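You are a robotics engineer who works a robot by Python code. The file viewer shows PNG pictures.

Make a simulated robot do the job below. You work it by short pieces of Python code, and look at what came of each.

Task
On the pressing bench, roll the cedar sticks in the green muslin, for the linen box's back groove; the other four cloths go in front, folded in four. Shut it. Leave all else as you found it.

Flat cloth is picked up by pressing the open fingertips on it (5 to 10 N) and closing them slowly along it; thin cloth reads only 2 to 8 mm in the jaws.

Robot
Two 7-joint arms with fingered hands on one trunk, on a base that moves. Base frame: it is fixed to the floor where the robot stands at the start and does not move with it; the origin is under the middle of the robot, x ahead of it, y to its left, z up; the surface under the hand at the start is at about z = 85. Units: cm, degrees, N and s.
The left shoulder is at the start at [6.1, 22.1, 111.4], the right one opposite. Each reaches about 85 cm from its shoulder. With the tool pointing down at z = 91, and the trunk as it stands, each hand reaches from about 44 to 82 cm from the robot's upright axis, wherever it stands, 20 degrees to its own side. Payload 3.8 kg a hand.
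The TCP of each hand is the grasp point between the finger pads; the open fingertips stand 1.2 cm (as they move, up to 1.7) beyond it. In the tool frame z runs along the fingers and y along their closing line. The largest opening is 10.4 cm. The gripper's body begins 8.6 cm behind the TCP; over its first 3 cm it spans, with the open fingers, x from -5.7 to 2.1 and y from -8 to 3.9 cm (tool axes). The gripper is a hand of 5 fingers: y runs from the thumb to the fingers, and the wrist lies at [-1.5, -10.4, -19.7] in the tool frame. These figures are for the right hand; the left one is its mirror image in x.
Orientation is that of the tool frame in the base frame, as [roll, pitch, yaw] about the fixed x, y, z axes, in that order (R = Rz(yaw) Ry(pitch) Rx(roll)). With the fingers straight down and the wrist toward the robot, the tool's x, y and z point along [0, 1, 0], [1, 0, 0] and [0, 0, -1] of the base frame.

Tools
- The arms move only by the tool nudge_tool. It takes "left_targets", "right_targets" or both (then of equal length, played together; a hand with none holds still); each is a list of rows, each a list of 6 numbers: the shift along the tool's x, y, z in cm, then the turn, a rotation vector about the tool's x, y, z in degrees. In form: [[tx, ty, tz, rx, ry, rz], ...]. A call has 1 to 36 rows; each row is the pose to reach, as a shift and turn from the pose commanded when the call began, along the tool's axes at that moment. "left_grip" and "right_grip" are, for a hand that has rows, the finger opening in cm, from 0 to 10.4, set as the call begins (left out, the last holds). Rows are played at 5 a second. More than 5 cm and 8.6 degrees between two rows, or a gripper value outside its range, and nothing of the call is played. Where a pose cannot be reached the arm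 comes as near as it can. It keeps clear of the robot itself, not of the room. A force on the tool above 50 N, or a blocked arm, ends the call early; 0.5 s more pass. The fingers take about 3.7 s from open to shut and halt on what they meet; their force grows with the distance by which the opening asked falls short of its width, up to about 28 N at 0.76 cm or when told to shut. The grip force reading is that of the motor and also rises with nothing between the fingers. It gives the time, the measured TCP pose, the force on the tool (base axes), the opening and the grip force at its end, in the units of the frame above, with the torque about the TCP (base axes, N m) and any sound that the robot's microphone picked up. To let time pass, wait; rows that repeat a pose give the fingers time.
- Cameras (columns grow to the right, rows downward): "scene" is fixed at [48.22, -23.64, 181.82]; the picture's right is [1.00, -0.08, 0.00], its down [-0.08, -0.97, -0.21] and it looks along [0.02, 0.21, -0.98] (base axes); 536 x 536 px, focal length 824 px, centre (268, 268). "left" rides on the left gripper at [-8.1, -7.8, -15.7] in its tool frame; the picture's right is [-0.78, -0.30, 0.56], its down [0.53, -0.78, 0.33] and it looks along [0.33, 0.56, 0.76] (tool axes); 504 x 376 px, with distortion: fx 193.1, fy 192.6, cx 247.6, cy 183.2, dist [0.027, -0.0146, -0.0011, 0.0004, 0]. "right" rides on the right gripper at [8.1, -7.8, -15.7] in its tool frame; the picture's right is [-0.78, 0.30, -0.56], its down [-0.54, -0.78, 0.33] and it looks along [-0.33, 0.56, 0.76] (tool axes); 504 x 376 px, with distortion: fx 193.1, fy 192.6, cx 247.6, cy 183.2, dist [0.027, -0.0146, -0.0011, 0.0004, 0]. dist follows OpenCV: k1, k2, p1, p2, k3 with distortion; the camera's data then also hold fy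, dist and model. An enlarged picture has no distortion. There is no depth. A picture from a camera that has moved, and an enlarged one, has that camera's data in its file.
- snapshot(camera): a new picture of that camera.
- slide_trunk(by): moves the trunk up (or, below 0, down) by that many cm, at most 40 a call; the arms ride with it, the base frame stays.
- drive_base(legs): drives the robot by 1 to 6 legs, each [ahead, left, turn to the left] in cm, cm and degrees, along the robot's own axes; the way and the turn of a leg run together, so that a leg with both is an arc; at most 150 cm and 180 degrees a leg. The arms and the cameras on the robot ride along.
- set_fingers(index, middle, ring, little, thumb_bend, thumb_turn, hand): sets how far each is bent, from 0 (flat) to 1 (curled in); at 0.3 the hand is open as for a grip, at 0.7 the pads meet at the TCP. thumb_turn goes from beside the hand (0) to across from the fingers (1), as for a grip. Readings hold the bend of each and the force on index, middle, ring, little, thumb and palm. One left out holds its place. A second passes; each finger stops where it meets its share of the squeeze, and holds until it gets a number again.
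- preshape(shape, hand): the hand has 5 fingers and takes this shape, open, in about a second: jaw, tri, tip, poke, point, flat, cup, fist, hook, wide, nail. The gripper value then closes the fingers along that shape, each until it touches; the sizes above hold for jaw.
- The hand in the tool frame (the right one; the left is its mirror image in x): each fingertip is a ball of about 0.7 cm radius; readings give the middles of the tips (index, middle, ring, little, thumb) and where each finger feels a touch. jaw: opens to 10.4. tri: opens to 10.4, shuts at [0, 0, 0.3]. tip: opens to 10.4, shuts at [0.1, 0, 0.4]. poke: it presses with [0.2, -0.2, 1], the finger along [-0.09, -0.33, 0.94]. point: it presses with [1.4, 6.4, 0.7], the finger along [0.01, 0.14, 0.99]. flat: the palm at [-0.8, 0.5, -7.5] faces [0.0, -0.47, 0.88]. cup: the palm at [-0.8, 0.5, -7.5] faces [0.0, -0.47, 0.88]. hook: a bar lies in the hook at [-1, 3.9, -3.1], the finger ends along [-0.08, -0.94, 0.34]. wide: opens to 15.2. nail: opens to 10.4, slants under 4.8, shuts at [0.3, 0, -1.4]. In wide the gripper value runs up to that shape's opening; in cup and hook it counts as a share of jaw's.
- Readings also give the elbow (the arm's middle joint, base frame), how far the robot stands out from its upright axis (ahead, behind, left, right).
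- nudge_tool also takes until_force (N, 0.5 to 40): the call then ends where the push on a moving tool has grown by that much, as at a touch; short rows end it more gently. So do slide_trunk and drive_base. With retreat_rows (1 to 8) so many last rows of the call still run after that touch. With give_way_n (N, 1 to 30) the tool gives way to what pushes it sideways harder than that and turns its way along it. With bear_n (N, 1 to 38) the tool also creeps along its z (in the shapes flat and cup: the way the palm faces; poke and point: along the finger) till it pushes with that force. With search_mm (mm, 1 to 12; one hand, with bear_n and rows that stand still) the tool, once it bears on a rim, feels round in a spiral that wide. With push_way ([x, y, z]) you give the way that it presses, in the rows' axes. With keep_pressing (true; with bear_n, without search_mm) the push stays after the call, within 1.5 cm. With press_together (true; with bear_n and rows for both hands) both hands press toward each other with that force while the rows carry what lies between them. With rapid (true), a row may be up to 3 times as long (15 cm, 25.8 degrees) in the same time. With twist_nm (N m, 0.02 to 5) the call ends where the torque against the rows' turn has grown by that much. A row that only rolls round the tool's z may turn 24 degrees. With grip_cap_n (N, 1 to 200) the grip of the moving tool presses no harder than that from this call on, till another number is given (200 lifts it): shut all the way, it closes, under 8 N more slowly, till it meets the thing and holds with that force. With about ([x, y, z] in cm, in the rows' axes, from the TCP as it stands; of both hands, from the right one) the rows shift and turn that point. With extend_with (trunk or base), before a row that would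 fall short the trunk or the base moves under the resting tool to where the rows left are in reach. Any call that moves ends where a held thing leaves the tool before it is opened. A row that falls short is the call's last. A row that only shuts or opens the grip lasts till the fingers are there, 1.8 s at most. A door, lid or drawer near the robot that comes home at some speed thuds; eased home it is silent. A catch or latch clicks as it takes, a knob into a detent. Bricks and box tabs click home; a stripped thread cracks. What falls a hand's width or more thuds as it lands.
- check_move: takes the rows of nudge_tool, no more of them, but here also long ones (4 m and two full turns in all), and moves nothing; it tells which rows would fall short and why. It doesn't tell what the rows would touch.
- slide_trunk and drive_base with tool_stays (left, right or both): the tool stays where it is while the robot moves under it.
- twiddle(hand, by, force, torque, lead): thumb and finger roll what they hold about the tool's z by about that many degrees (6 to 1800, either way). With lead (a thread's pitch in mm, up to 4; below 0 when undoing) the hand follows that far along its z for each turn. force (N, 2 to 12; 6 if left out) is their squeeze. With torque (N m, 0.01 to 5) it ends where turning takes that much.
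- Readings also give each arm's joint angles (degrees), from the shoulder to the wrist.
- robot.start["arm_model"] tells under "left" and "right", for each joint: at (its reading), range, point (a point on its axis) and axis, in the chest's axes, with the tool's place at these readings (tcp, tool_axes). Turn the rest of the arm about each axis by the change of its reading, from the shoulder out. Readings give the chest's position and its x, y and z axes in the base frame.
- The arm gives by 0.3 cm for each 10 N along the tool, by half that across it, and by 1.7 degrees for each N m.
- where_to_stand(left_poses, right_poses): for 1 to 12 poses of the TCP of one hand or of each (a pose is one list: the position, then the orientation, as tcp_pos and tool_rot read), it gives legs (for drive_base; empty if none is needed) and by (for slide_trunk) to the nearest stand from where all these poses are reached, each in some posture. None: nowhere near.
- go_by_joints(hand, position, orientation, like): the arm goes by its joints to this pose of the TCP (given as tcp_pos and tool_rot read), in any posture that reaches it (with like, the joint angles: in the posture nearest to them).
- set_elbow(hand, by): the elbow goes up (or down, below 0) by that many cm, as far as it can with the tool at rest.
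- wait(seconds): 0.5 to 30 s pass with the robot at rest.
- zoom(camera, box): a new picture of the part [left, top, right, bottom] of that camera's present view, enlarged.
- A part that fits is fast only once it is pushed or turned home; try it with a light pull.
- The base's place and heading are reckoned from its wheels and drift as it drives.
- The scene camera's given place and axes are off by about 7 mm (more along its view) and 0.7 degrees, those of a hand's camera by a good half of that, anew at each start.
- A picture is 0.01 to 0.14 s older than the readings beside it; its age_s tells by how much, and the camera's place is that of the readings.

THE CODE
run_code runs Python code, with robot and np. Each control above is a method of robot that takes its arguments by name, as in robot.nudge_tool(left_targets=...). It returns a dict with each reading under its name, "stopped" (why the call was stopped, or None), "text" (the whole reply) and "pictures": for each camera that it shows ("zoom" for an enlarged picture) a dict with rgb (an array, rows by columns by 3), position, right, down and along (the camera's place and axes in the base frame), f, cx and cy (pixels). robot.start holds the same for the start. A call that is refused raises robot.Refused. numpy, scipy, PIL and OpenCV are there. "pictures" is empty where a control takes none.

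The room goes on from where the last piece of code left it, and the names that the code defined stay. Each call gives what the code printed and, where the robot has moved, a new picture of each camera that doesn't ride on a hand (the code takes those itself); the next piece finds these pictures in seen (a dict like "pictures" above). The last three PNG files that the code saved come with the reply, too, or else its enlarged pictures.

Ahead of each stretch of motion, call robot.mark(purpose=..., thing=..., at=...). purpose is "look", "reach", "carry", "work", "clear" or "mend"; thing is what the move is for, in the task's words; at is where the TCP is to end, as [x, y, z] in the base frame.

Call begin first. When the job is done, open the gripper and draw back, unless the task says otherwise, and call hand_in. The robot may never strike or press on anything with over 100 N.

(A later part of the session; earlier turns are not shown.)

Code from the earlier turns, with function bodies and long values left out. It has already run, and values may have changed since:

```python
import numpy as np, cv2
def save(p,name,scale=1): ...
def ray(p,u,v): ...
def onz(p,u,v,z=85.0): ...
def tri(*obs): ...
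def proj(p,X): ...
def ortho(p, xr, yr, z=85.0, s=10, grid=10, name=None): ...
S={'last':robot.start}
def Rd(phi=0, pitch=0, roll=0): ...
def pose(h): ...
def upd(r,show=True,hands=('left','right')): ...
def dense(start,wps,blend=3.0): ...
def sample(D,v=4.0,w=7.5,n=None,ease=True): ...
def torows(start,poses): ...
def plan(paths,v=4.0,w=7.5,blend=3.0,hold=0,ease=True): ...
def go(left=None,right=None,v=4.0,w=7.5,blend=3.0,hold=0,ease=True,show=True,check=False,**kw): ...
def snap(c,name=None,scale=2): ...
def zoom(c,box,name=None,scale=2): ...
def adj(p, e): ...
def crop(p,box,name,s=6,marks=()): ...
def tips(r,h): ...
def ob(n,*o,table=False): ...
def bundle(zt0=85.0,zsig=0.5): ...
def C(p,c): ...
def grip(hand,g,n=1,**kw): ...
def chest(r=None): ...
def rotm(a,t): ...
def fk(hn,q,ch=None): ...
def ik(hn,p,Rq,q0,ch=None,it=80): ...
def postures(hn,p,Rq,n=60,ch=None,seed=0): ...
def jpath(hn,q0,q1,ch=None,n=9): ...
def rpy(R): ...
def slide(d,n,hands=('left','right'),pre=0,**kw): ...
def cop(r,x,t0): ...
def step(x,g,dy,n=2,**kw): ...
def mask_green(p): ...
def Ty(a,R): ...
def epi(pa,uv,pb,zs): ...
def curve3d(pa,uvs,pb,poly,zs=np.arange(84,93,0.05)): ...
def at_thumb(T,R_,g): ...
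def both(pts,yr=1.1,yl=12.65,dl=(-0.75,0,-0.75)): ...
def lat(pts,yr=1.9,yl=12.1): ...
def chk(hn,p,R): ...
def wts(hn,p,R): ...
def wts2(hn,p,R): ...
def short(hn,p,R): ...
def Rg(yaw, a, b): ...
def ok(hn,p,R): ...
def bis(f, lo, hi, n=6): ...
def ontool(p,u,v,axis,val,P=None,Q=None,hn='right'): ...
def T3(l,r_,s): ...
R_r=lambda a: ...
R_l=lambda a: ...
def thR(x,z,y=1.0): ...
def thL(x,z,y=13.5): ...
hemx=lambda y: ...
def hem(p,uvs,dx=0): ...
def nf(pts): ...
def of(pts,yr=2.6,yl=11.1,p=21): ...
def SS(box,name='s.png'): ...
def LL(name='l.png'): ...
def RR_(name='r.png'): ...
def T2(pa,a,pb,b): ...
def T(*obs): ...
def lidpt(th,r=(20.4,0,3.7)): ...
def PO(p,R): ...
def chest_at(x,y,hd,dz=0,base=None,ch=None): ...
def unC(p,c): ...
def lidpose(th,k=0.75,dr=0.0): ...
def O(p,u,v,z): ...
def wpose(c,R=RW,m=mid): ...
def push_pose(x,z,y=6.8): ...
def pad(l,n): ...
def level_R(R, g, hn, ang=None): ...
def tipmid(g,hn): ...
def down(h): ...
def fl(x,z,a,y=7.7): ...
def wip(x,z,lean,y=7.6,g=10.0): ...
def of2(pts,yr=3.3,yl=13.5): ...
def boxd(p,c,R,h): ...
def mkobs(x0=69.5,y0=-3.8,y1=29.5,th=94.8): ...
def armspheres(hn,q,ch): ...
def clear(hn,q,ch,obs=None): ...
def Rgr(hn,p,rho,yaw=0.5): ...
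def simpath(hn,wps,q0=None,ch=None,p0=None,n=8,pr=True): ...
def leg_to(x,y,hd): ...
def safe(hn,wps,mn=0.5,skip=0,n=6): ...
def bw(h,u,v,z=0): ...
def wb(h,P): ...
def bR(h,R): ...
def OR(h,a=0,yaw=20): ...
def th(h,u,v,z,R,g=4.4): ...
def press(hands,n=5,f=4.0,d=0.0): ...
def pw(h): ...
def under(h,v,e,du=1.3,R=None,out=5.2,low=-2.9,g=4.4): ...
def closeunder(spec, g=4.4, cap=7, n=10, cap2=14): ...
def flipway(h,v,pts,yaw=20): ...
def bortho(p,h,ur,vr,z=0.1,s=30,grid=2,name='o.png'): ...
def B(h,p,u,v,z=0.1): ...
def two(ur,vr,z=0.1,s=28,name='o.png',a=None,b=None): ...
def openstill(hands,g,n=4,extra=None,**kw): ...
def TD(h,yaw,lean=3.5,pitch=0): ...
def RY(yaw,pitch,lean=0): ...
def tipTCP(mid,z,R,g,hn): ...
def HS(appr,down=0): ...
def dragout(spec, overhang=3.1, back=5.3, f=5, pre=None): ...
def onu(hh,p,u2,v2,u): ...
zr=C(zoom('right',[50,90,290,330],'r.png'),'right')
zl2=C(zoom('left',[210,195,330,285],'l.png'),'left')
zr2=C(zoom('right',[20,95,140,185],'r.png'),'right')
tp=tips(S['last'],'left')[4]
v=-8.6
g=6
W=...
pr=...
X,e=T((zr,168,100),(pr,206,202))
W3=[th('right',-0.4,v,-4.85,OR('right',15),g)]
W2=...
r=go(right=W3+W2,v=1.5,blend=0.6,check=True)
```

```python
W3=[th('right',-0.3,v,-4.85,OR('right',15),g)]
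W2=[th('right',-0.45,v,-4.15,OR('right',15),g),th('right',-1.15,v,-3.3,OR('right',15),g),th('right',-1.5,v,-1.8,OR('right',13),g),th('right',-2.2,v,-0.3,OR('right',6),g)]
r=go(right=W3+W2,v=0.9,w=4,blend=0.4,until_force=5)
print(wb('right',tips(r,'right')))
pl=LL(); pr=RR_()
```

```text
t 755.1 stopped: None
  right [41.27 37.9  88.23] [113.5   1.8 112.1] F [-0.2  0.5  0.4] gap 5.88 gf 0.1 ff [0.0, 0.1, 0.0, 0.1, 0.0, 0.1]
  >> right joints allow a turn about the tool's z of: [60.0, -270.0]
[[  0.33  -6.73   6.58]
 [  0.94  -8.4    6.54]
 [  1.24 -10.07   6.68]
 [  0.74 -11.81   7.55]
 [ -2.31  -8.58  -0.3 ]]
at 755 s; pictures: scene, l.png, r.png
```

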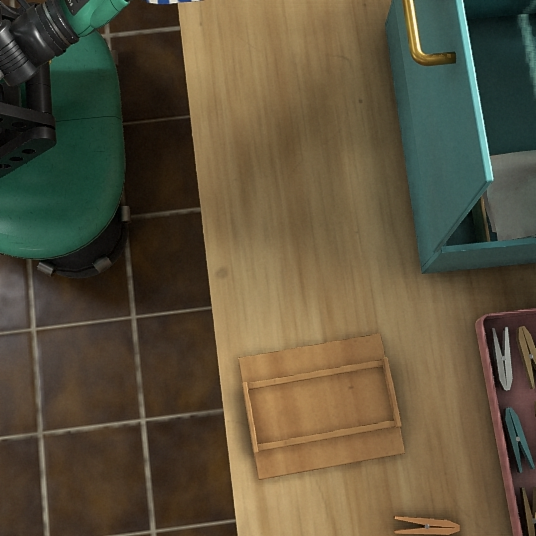

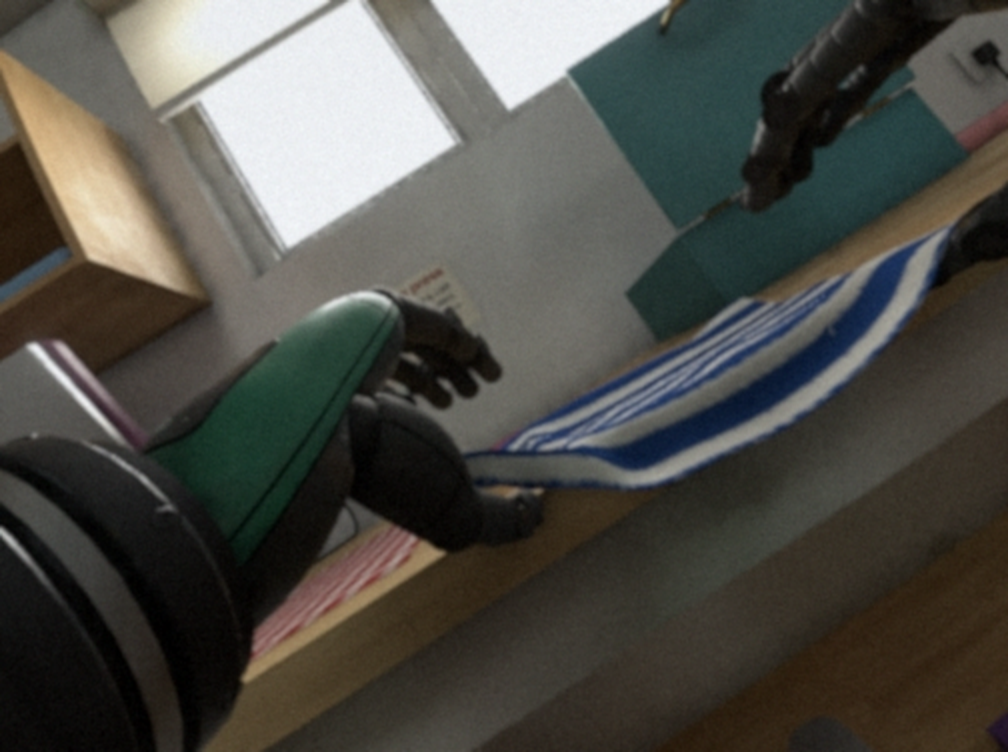

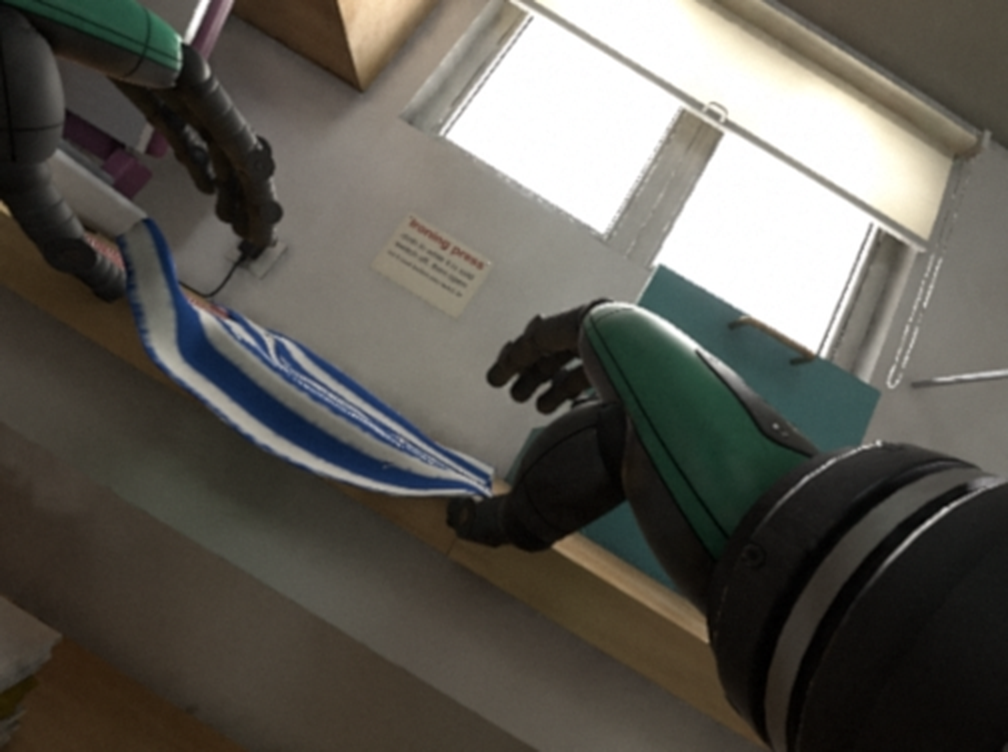

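```python
robot.mark(purpose='reach',thing='striped cloth, left corner',at=list(map(float,th('left',-1.6,11.3,0.0,OR('left',6),6)[0])))
r=go(left=[th('left',-2.9,11.3,-0.2,OR('left',8),6)],v=0.6,w=4)
print(wb('left',tips(r,'left')))
zl2=C(zoom('left',[210,195,330,285],'l.png'),'left')
zr2=C(zoom('right',[20,95,140,185],'r.png'),'right')
```

```text
t 756.7 stopped: None
  left [39.22 56.7  88.25] [111.5  -2.6  72.2] F [ 0.5 -0.1  0.2] gap 5.91 gf 0.0 ff [0.1, 0.0, 0.1, 0.0, 0.0, 0.1]
  >> left joints allow a turn about the tool's z of: [90.0, -70.0]
[[-0.62  9.49  6.59]
 [-0.01 11.05  6.77]
 [ 0.2  12.73  7.09]
 [-0.29 14.59  7.74]
 [-2.94 11.29 -0.19]]
at 757 s; pictures: scene, l.png, r.png
```

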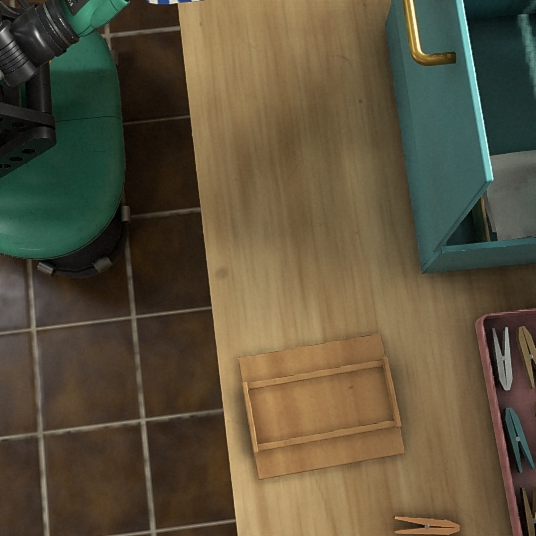

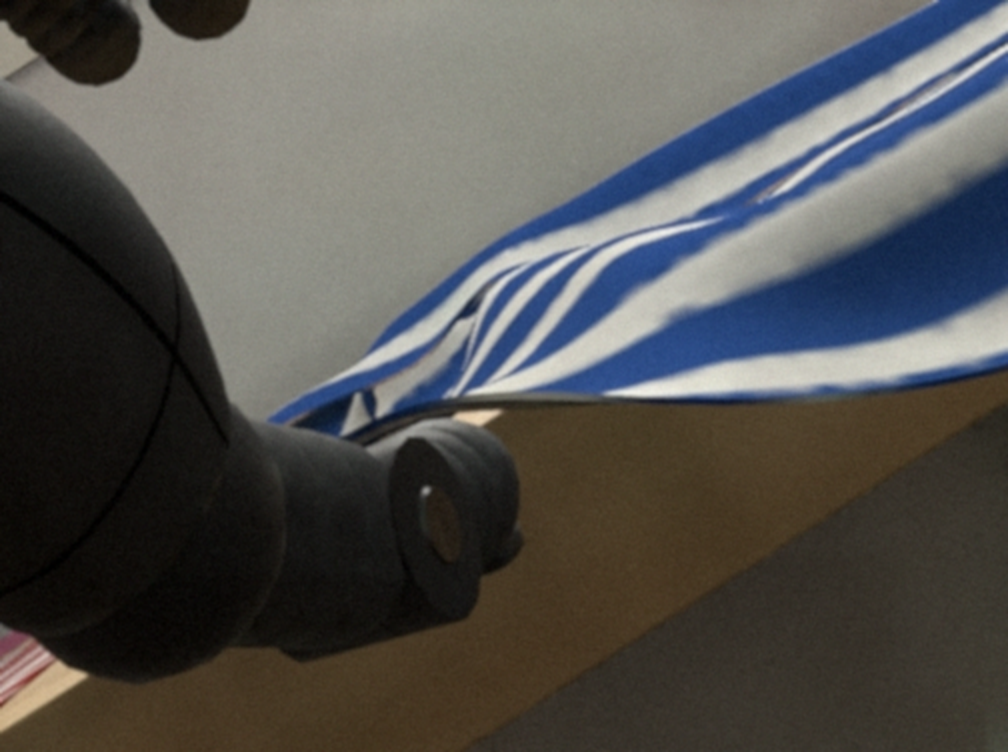

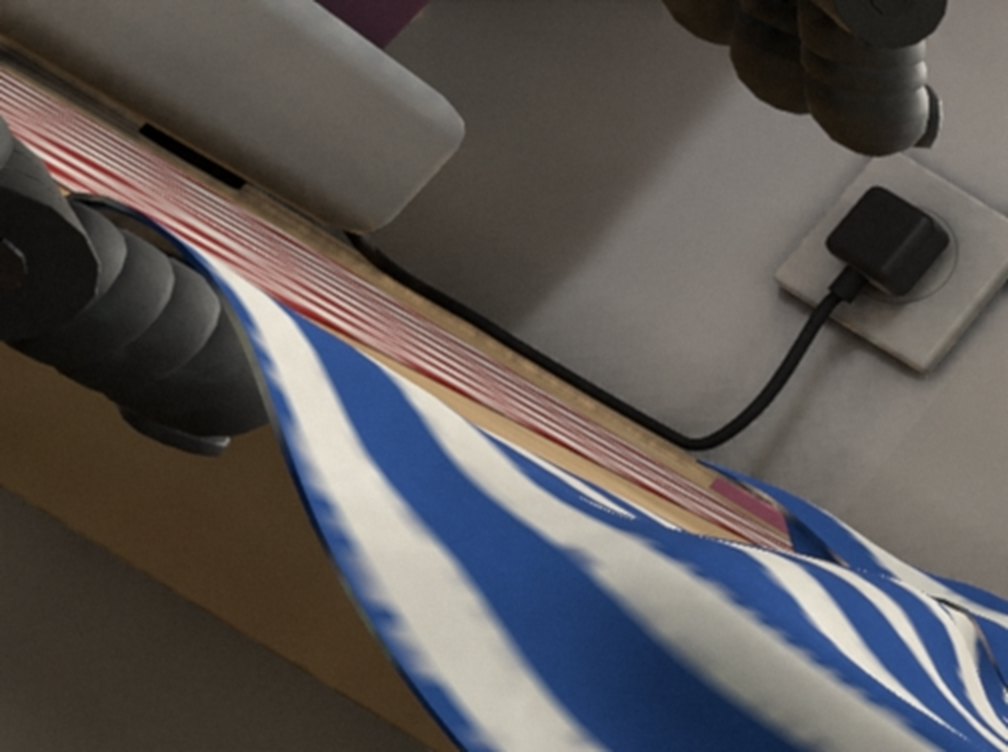

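```python
robot.mark(purpose='reach',thing='striped cloth, near hem',at=list(map(float,bw('left',-1.4,11.3,0.7))))
r=closeunder({'left':(bw('left',-1.7,11.3,0.0),OR('left',3)),'right':(bw('right',-2.2,-8.6,0.0),OR('right',3))},g=6,n=11)
for hh in ['left','right']: print(wb(hh,tips(r,hh)))
zl2=C(zoom('left',[170,130,504,380-6],'l.png'),'left')
zr2=C(zoom('right',[0,70,334,320],'r.png'),'right')
```

```text
t 759.7 stopped: None
  left [39.59 57.11 85.8 ] [115.8  -1.3  72. ] F [ 0.5 -0.6  2.9] gap 0.0 gf 6.8 ff [0.0, 0.1, 0.0, 0.0, 0.0, 0.0]
  right [40.33 37.36 85.8 ] [116.1   1.2 112.1] F [-0.1  0.5  1.1] gap 0.0 gf 7.1 ff [0.0, 0.0, 0.1, 0.0, 0.1, 0.1]
  >> left joints allow a turn about the tool's z of: [90.0, -70.0]
  >> right joints allow a turn about the tool's z of: [60.0, -270.0]
[[-1.35 10.48  0.94]
 [-0.6  12.14  1.1 ]
 [-0.56 13.67  1.04]
 [-0.98 15.49  1.84]
 [-1.51 11.3  -0.21]]
[[ -1.75  -7.71   1.09]
 [ -1.22  -9.4    1.1 ]
 [ -1.13 -11.19   0.91]
 [ -1.54 -12.83   1.74]
 [ -2.09  -8.73  -0.05]]
at 760 s; pictures: scene, l.png, r.png
```

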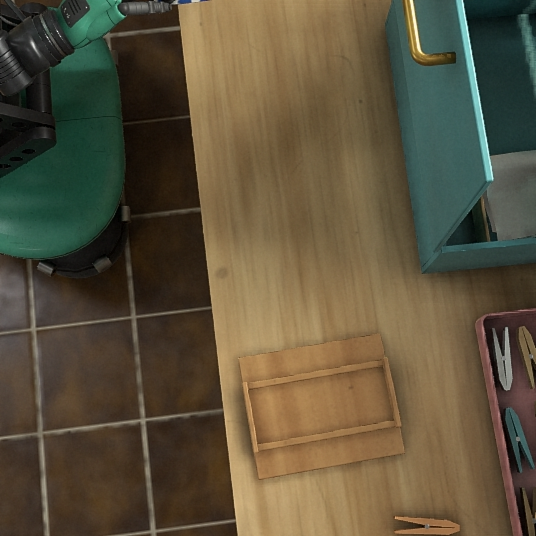

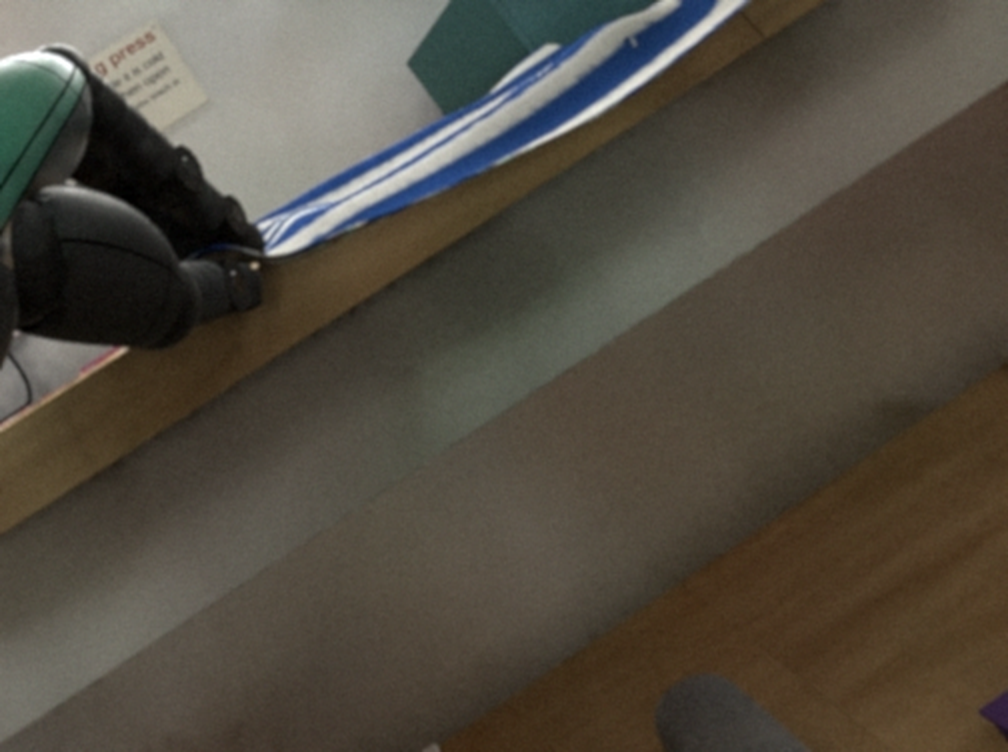

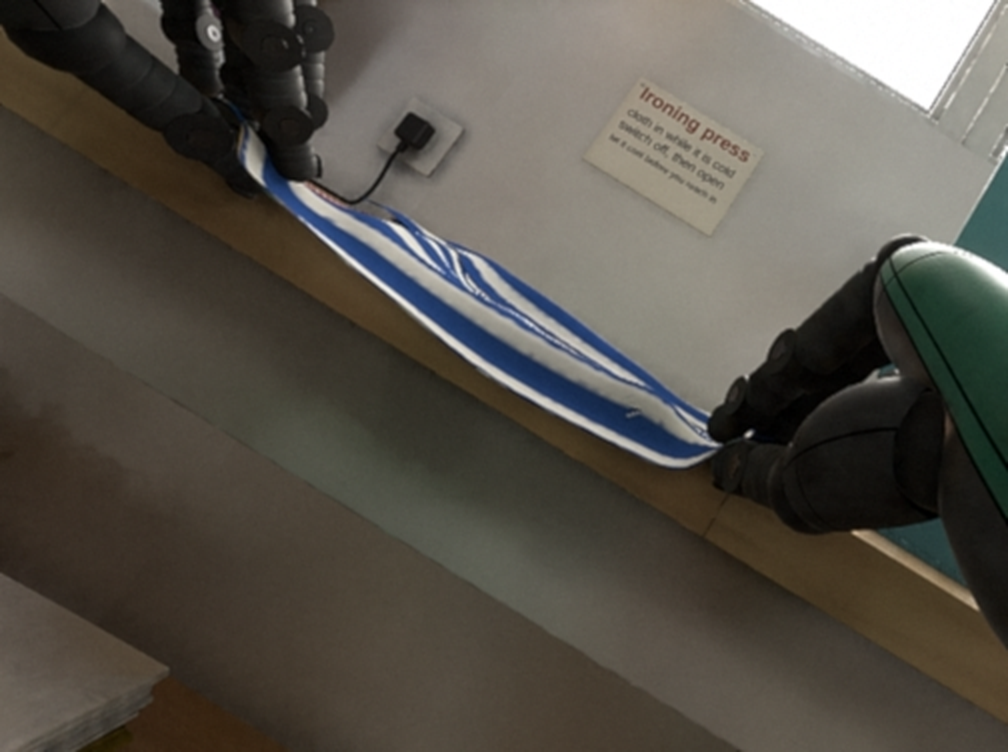

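```python
vL,vR=11.45,-8.75
pts=[(-1.0,4.5,-10,0),(4.5,13,-26,0),(12,20.5,-40,0),(17,25.0,-46,0)]
WL=flipway('left',vL,pts); WR=flipway('right',vR,pts)
r=go(left=WL,right=WR,check=True)
simpath('left',WL); simpath('right',WR)
if 'short' not in r['text'] and safe('right',WR,1.0):
    robot.mark(purpose='work',thing='striped cloth (lift to open it)',at=list(map(float,WL[-1][0])))
    r=go(left=WL,right=WR,v=2.8,w=6,blend=4,grip_cap_n=10,left_grip=0,right_grip=0)
    pl=LL(); pr=RR_()
```

```text
10 rows: every row is in reach
left fingertips at the last pose, as now bent (base frame): [[58.4, 57.4, 109.5], [58.9, 59.2, 109.0], [58.8, 60.7, 108.9], [59.0, 62.5, 109.8], [57.4, 58.3, 109.0]]
right fingertips at the last pose, as now bent (base frame): [[59.8, 38.7, 109.6], [60.2, 37.1, 109.2], [60.2, 35.3, 109.1], [60.6, 33.7, 110.0], [58.8, 37.7, 109.2]]
[40.2 57.4 89.3] [ -38.   10.   -7.  135. -102.    8.  108.] 0.0 [-13.  71.  96.] (11.5, 'flange', 'bench')
[45.7 57.6 97.8] [ -13.  -23.   -0.  144. -159.   63.  148.] 0.18 [-0. 55. 92.] (15.6, 'flange', 'bench')
[ 53.2  57.9 105.3] [  25.  -12.    4.  128. -164.   92.  172.] 1.25 [18. 62. 93.] (19.1, 'fore2', 'bench')
[ 58.1  58.1 109.8] [  43.  -12.    8.  112. -164.   99.  172.] 2.3 [25. 62. 98.] (15.4, 'elbow', 'bench')
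[41.4 37.2 89.4] [-31.  26. -18. 134. -69. -11.  81.] 0.0 [-6. 10. 96.] (10.0, 'flange', 'bench')
[46.9 37.4 97.9] [  9.  52. -31. 143.  -3. -50.  60.] 0.0 [ 12.   1. 100.] (15.3, 'flange', 'bench')
[ 54.4  37.7 105.4] [ 43.  43. -32. 128.  35. -70.  47.] 0.0 [ 23.   4. 103.] (17.5, 'flange', 'lid')
[ 59.4  37.9 109.9] [ 58.  36. -34. 112.  44. -78.  41.] 0.0 [ 29.   8. 106.] (11.4, 'flange', 'lid')
worst (9.5, 'flange', 'bench') err 0.02
t 763.8 stopped: None
  left [ 58.3   58.16 109.61] [163.4  14.2  78.1] F [ 0.2 -2.  -0.4] gap 0.0 gf 9.8 ff [0.1, 0.0, 0.1, 0.0, 0.1, 0.0]
  right [ 59.4   38.01 109.79] [163.4 -14.4 106.4] F [-0.1  2.6  0.5] gap 0.0 gf 10.1 ff [0.0, 0.0, 0.0, 0.0, 0.0, 0.0]
  >> left joints allow a turn about the tool's z of: [190.0, -140.0]
  >> right joints allow a turn about the tool's z of: [140.0, -190.0]
at 765 s; pictures: scene, l.png, r.png
```

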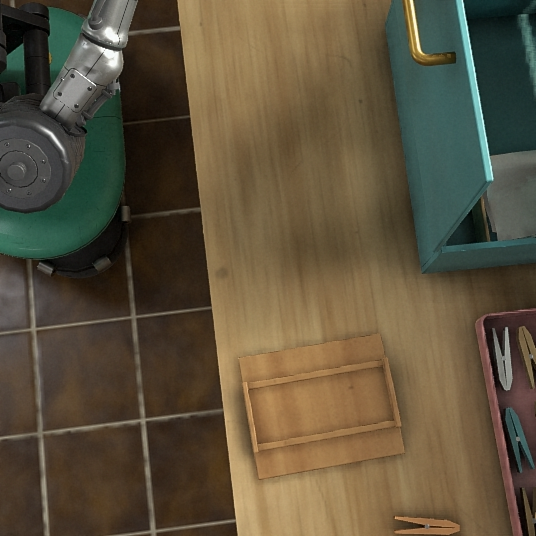

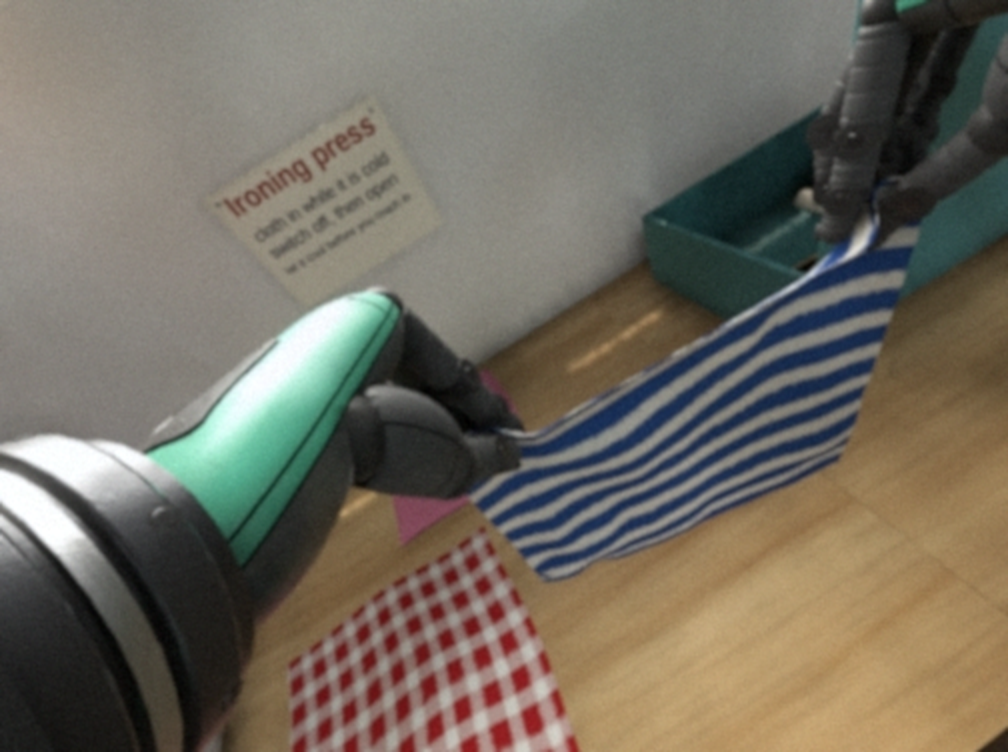

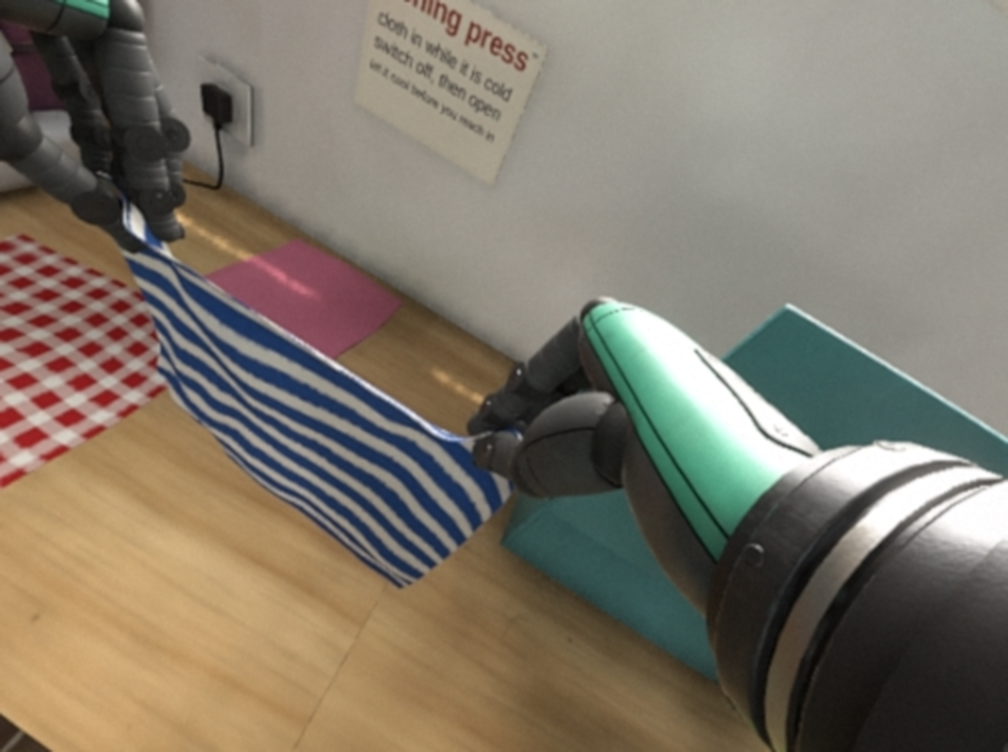

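```python
zl=C(zoom('left',[230,130,470,310],'l.png'),'left')
zr=C(zoom('right',[40,120,280,300],'r.png'),'right')
X,e=T((pl,838,461),(pr,402,588)); print('R',wb('right',X),e)
X,e=T((pl,548,582),(pr,172,398)); print('L',wb('right',X),e)
```

```text
R [ 15.9  -10.12   2.55] [0.92, 0.92]
L [18.52 15.67  4.48] [0.68, 0.68]
at 766 s; pictures: l.png, r.png
```

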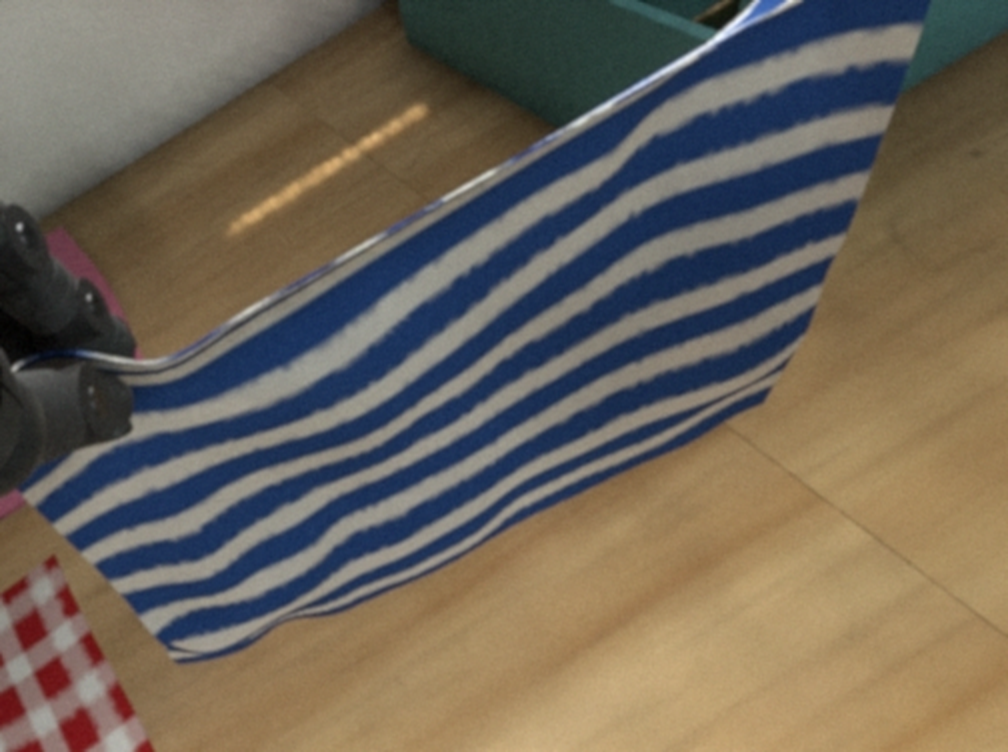

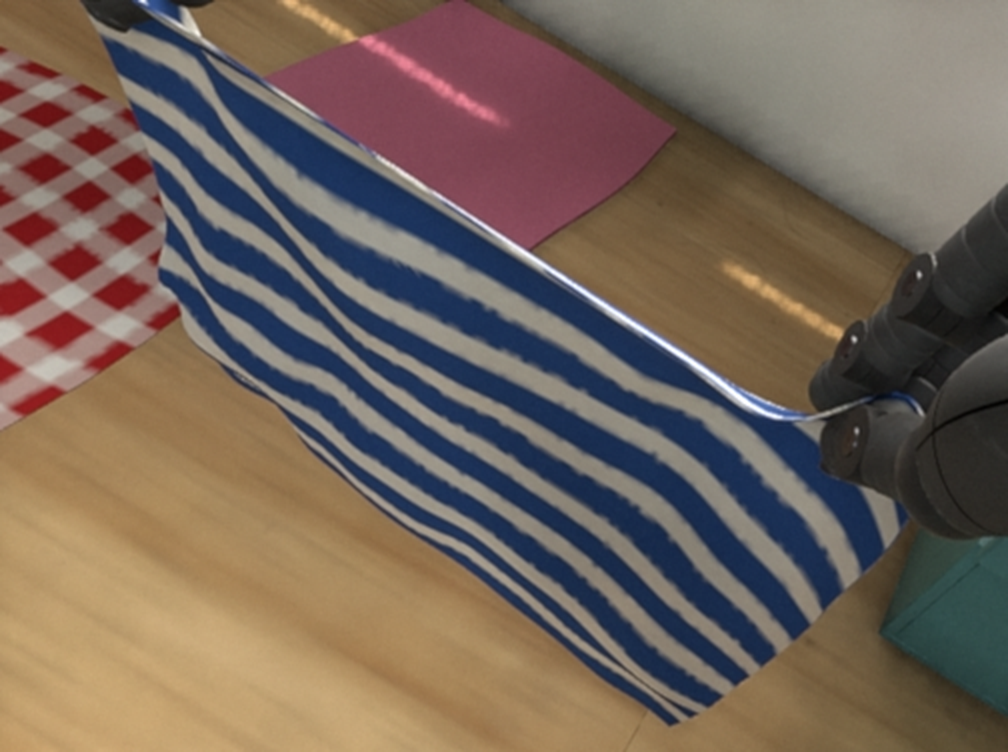

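```python
print(S['last']['left_joint angles'],S['last']['right_joint angles'],S['last']['left_elbow'])
vL,vR=11.35,-8.65
pts=[(21.0,24.6,-46,0),(21.5,22.6,-46,0),(17.5,20.6,-44,0),(11.5,15.5,-40,0),(5.5,10.3,-38,0)]
pts2=[(8.5,10.2,-48,0),(12,8.6,-60,0),(14.5,6.3,-72,0)]
WL=flipway('left',vL,pts); WR=flipway('right',vR,pts)
r=go(left=WL+flipway('left',vL,pts2),right=WR+flipway('right',vR,pts2),check=True)
print(safe('right',WR,1.0))
if 'short' not in r['text']:
    robot.mark(purpose='work',thing='striped cloth (first fold)',at=list(map(float,bw('left',14.5,vL,6.3))))
    r=go(left=WL,right=WR,v=2.0,w=6,blend=1.5)
    pl=LL(); pr=RR_()
```

```text
[58.5, 42.0, -35.1, 113.1, 49.0, -74.1, 41.3] [58.9, 36.9, -35.2, 111.9, 45.4, -76.5, 41.7] [24.2, 86.0, 106.99]
12 rows: every row is in reach
left fingertips at the last pose, as now bent (base frame): [[55.6, 57.2, 90.9], [55.7, 58.9, 90.2], [55.7, 60.4, 90.2], [56.3, 62.2, 90.8], [54.5, 58.0, 90.9]]
right fingertips at the last pose, as now bent (base frame): [[57.2, 38.6, 91.0], [57.6, 36.9, 90.4], [57.3, 35.2, 90.3], [58.0, 33.6, 91.0], [56.3, 37.5, 90.9]]
worst (7.3, 'flange', 'lid') err 0.02
True
t 769.5 stopped: None
  left [46.56 57.55 95.15] [155.6  12.4  76.3] F [ 0.5 -1.   0.3] gap 0.0 gf 10.0 ff [0.0, 0.0, 0.1, 0.0, 0.0, 0.0]
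  right [47.96 37.53 95.23] [155.3 -12.2 108.3] F [0.  1.5 0.4] gap 0.0 gf 10.1 ff [0.1, 0.0, 0.1, 0.1, 0.1, 0.0]
  >> left joints allow a turn about the tool's z of: [30.0, -70.0]
  >> right joints allow a turn about the tool's z of: [80.0, -40.0]
at 770 s; pictures: scene, l.png, r.png
```

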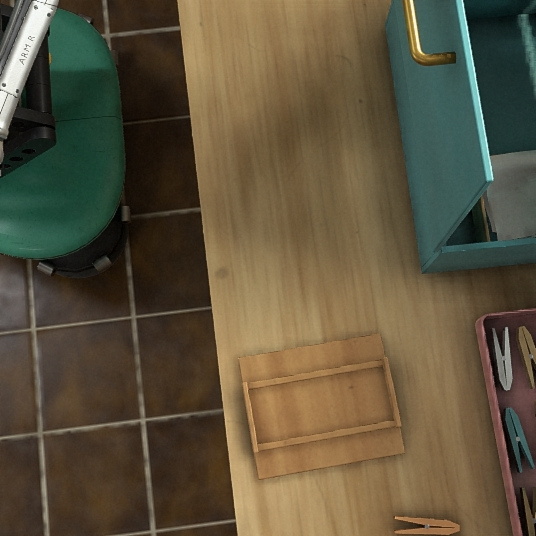

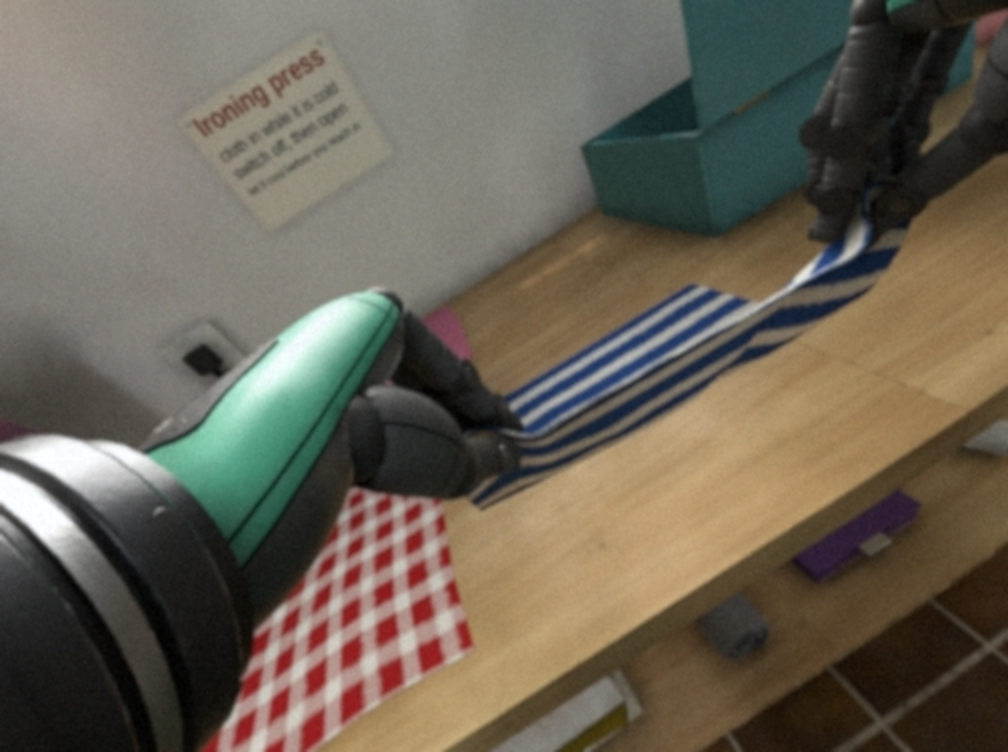

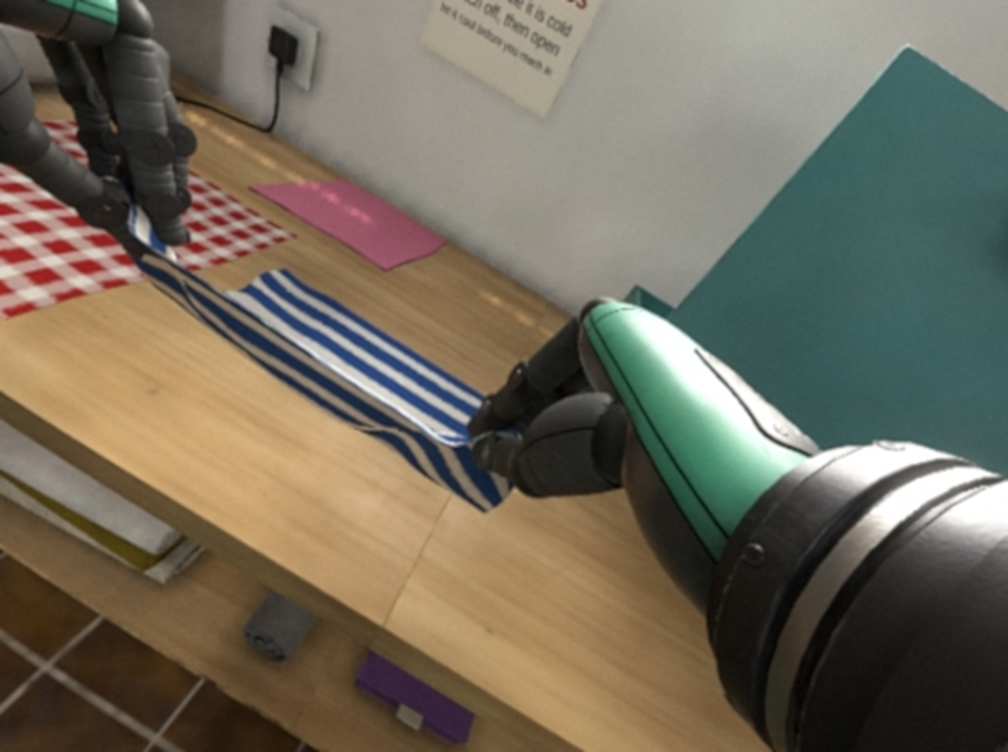

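```python
two((2,28),(-16,20),0.1,s=22)
print(B('right',pr,287,269),B('right',pr,480,393),B('left',pl,695,284),B('left',pl,508,395))
```

```text
[22.71 16.33  0.1 ] [22.26 -6.96  0.1 ] [ 21.47 -11.28   0.1 ] [21.81 10.1   0.1 ]
at 770 s; pictures: o.png
```

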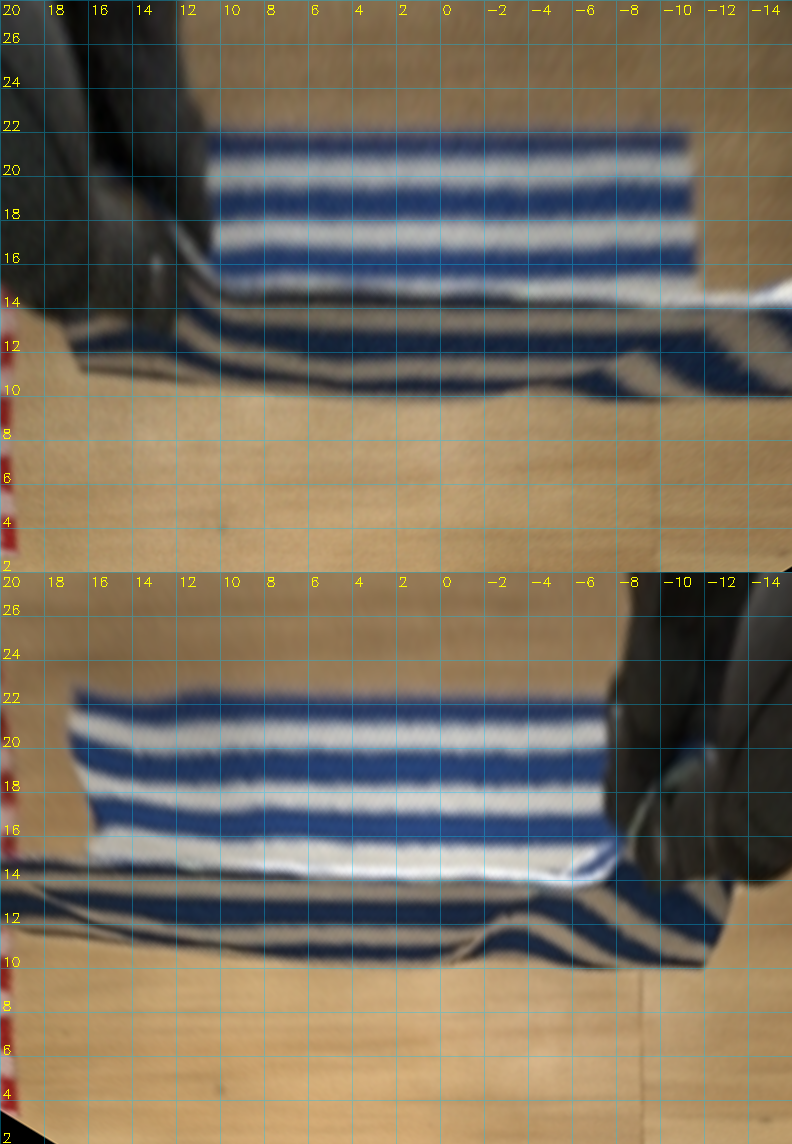

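```python
vL,vR=11.55,-8.35
pts2=[(9.5,10.6,-48,0),(13.5,9.4,-60,0),(16.3,6.8,-72,0),(17.6,4.6,-78,0)]
WL=flipway('left',vL,pts2); WR=flipway('right',vR,pts2)
r=go(left=WL,right=WR,check=True)
if 'short' not in r['text'] and safe('right',WR,1.0):
    r=go(left=WL,right=WR,v=2.0,w=6,blend=2)
    pl=LL(); pr=RR_(); two((4,28),(-16,20),0.3,s=26)
```

```text
7 rows: every row is in reach
left fingertips at the last pose, as now bent (base frame): [[58.9, 57.5, 89.2], [58.9, 59.2, 88.5], [58.9, 60.8, 88.5], [59.5, 62.5, 89.1], [57.7, 58.3, 89.3]]
right fingertips at the last pose, as now bent (base frame): [[60.2, 39.0, 89.3], [60.5, 37.4, 88.6], [60.3, 35.6, 88.6], [61.1, 34.0, 89.2], [59.3, 38.1, 89.3]]
worst (6.4, 'wrist', 'lid') err 0.01
t 772.0 stopped: None
  left [58.79 58.25 89.35] [-163.7   19.6   87.8] F [ 0.1 -1.7  0.2] gap 0.0 gf 9.7 ff [0.0, 0.1, 0.1, 0.0, 0.0, 0.1]
  right [60.05 38.31 89.5 ] [-163.9  -19.5   96.8] F [0.3 2.  0.5] gap 0.0 gf 10.0 ff [0.0, 0.0, 0.1, 0.1, 0.0, 0.1]
  >> left joints allow a turn about the tool's z of: [80.0, -100.0]
  >> right joints allow a turn about the tool's z of: [100.0, -80.0]
at 772 s; pictures: scene, l.png, r.png, o.png
```

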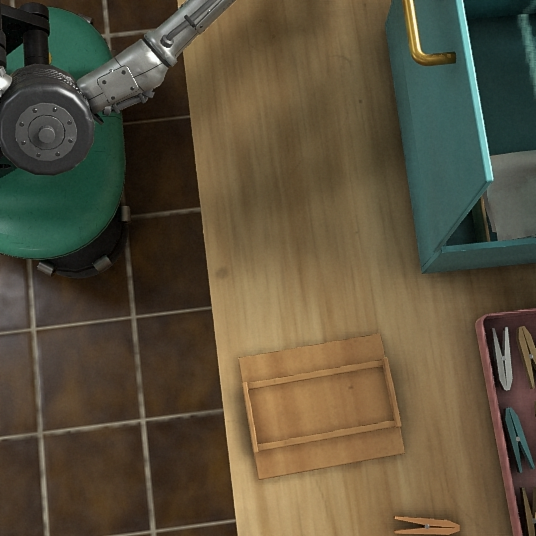

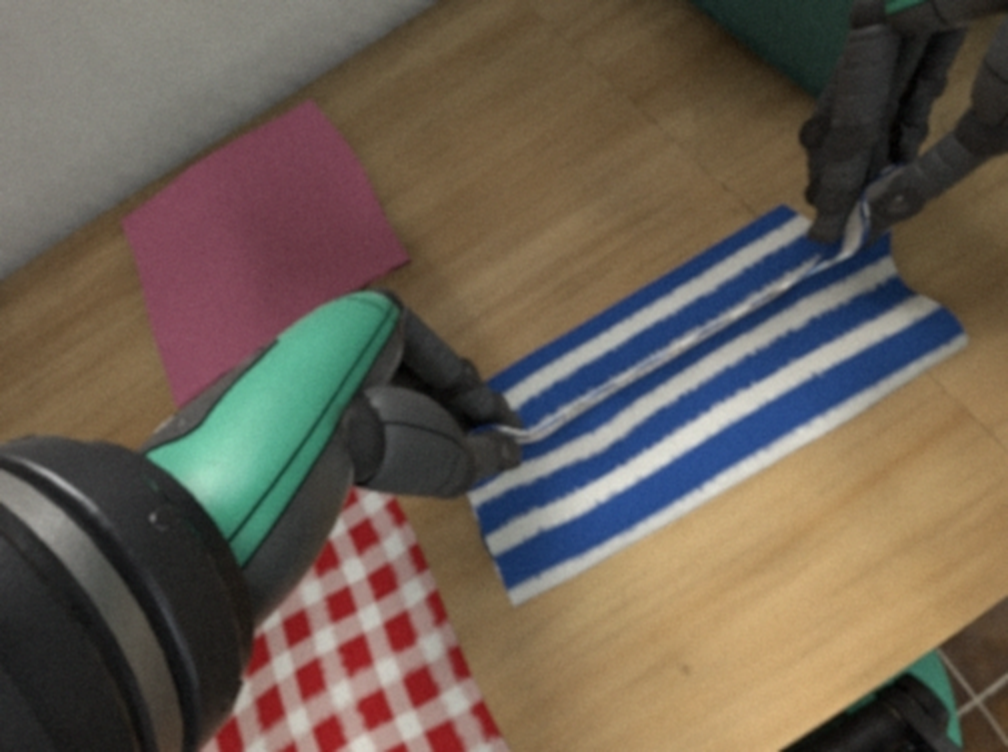

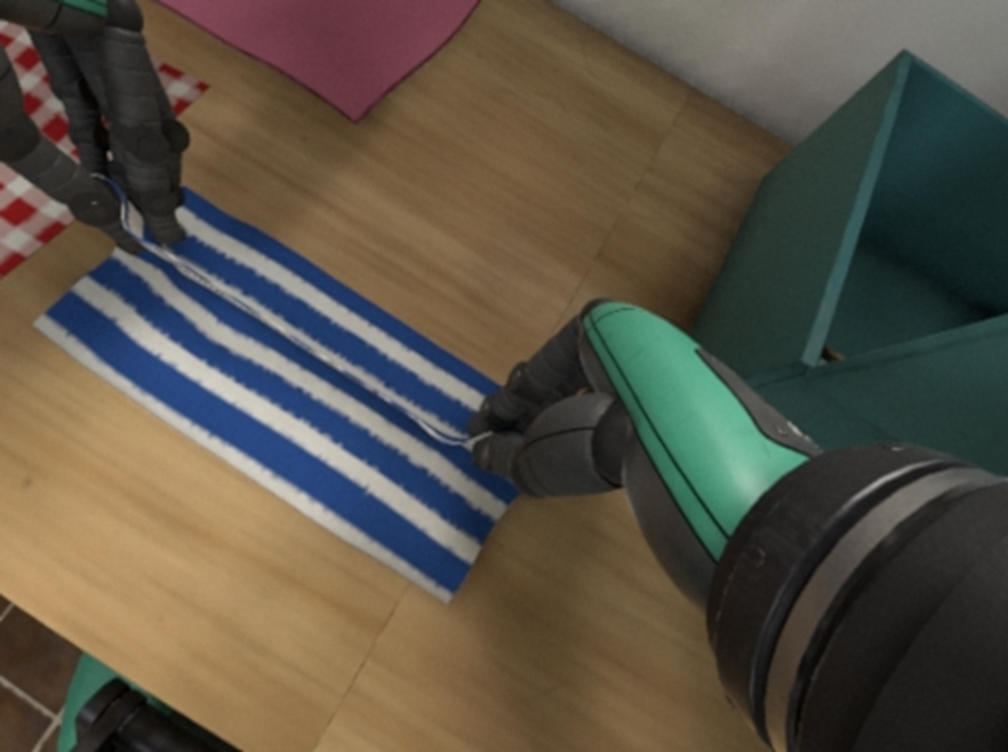

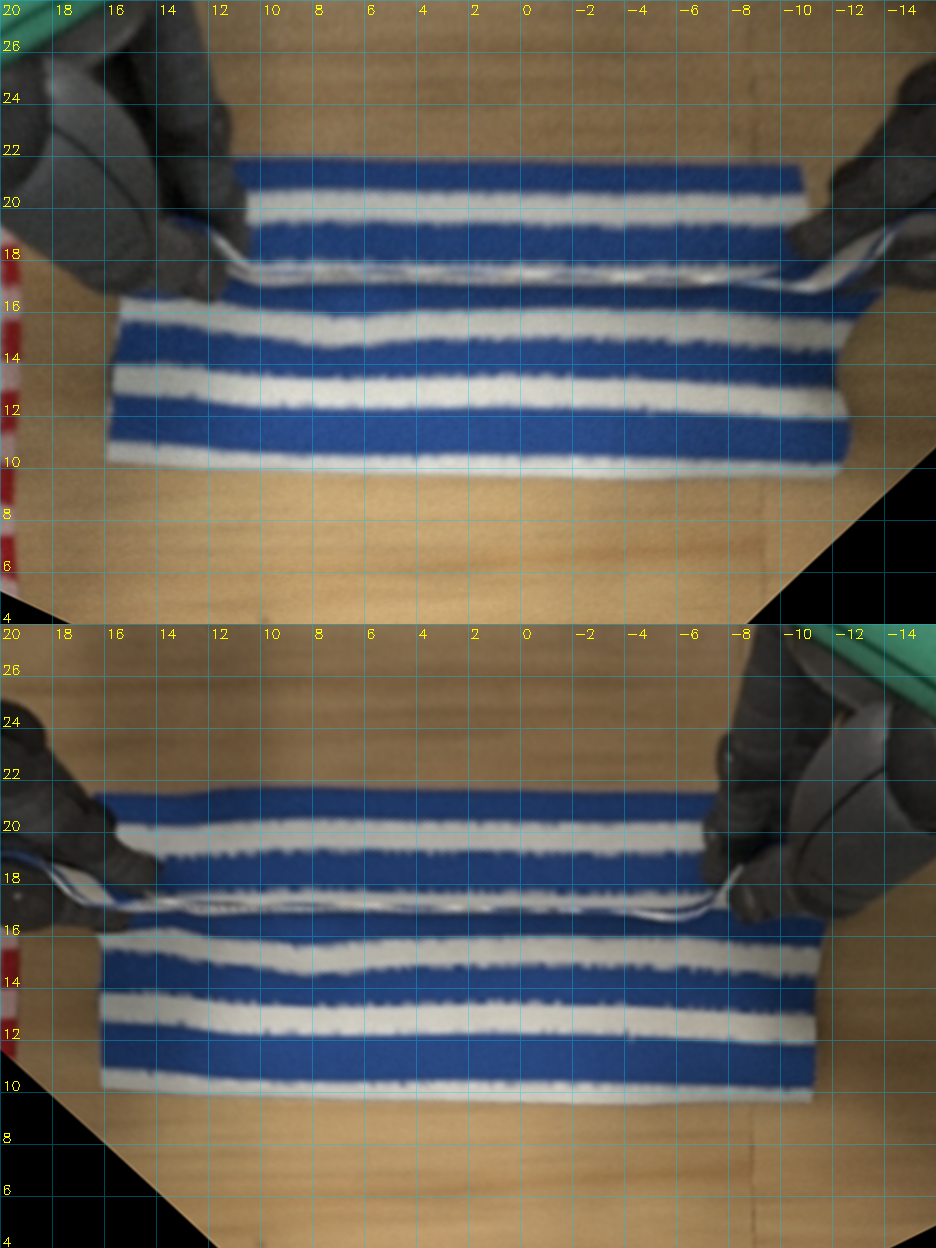

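```python
vL,vR=11.85,-8.0
pts3=[(18.7,3.1,-85,0),(19.3,2.1,-91,0)]
WL=flipway('left',vL,pts3); WR=flipway('right',vR,pts3)
r=go(left=WL,right=WR,check=True)
if 'short' not in r['text'] and safe('right',WR,1.0):
    r=go(left=WL,right=WR,v=1.2,w=5,blend=1)
    robot.mark(purpose='clear',thing='striped cloth',at=list(map(float,bw('left',20.5,vL,4.5))))
    r=openstill(('left','right'),2.6,4,extra=[0.3,0,1.7])
    pl=LL(); pr=RR_(); two((4,28),(-16,20),0.3,s=26)
```

```text
3 rows: every row is in reach
left fingertips at the last pose, as now bent (base frame): [[60.5, 57.9, 86.7], [60.3, 59.5, 86.1], [60.3, 61.1, 86.0], [61.0, 62.9, 86.5], [59.5, 58.7, 87.1]]
right fingertips at the last pose, as now bent (base frame): [[61.8, 39.5, 86.7], [61.9, 37.8, 86.0], [61.7, 36.0, 86.1], [62.6, 34.5, 86.5], [60.9, 38.5, 87.0]]
worst (0.6, 'wrist', 'lid') err 0.02
at 772 s; pictures: scene
```

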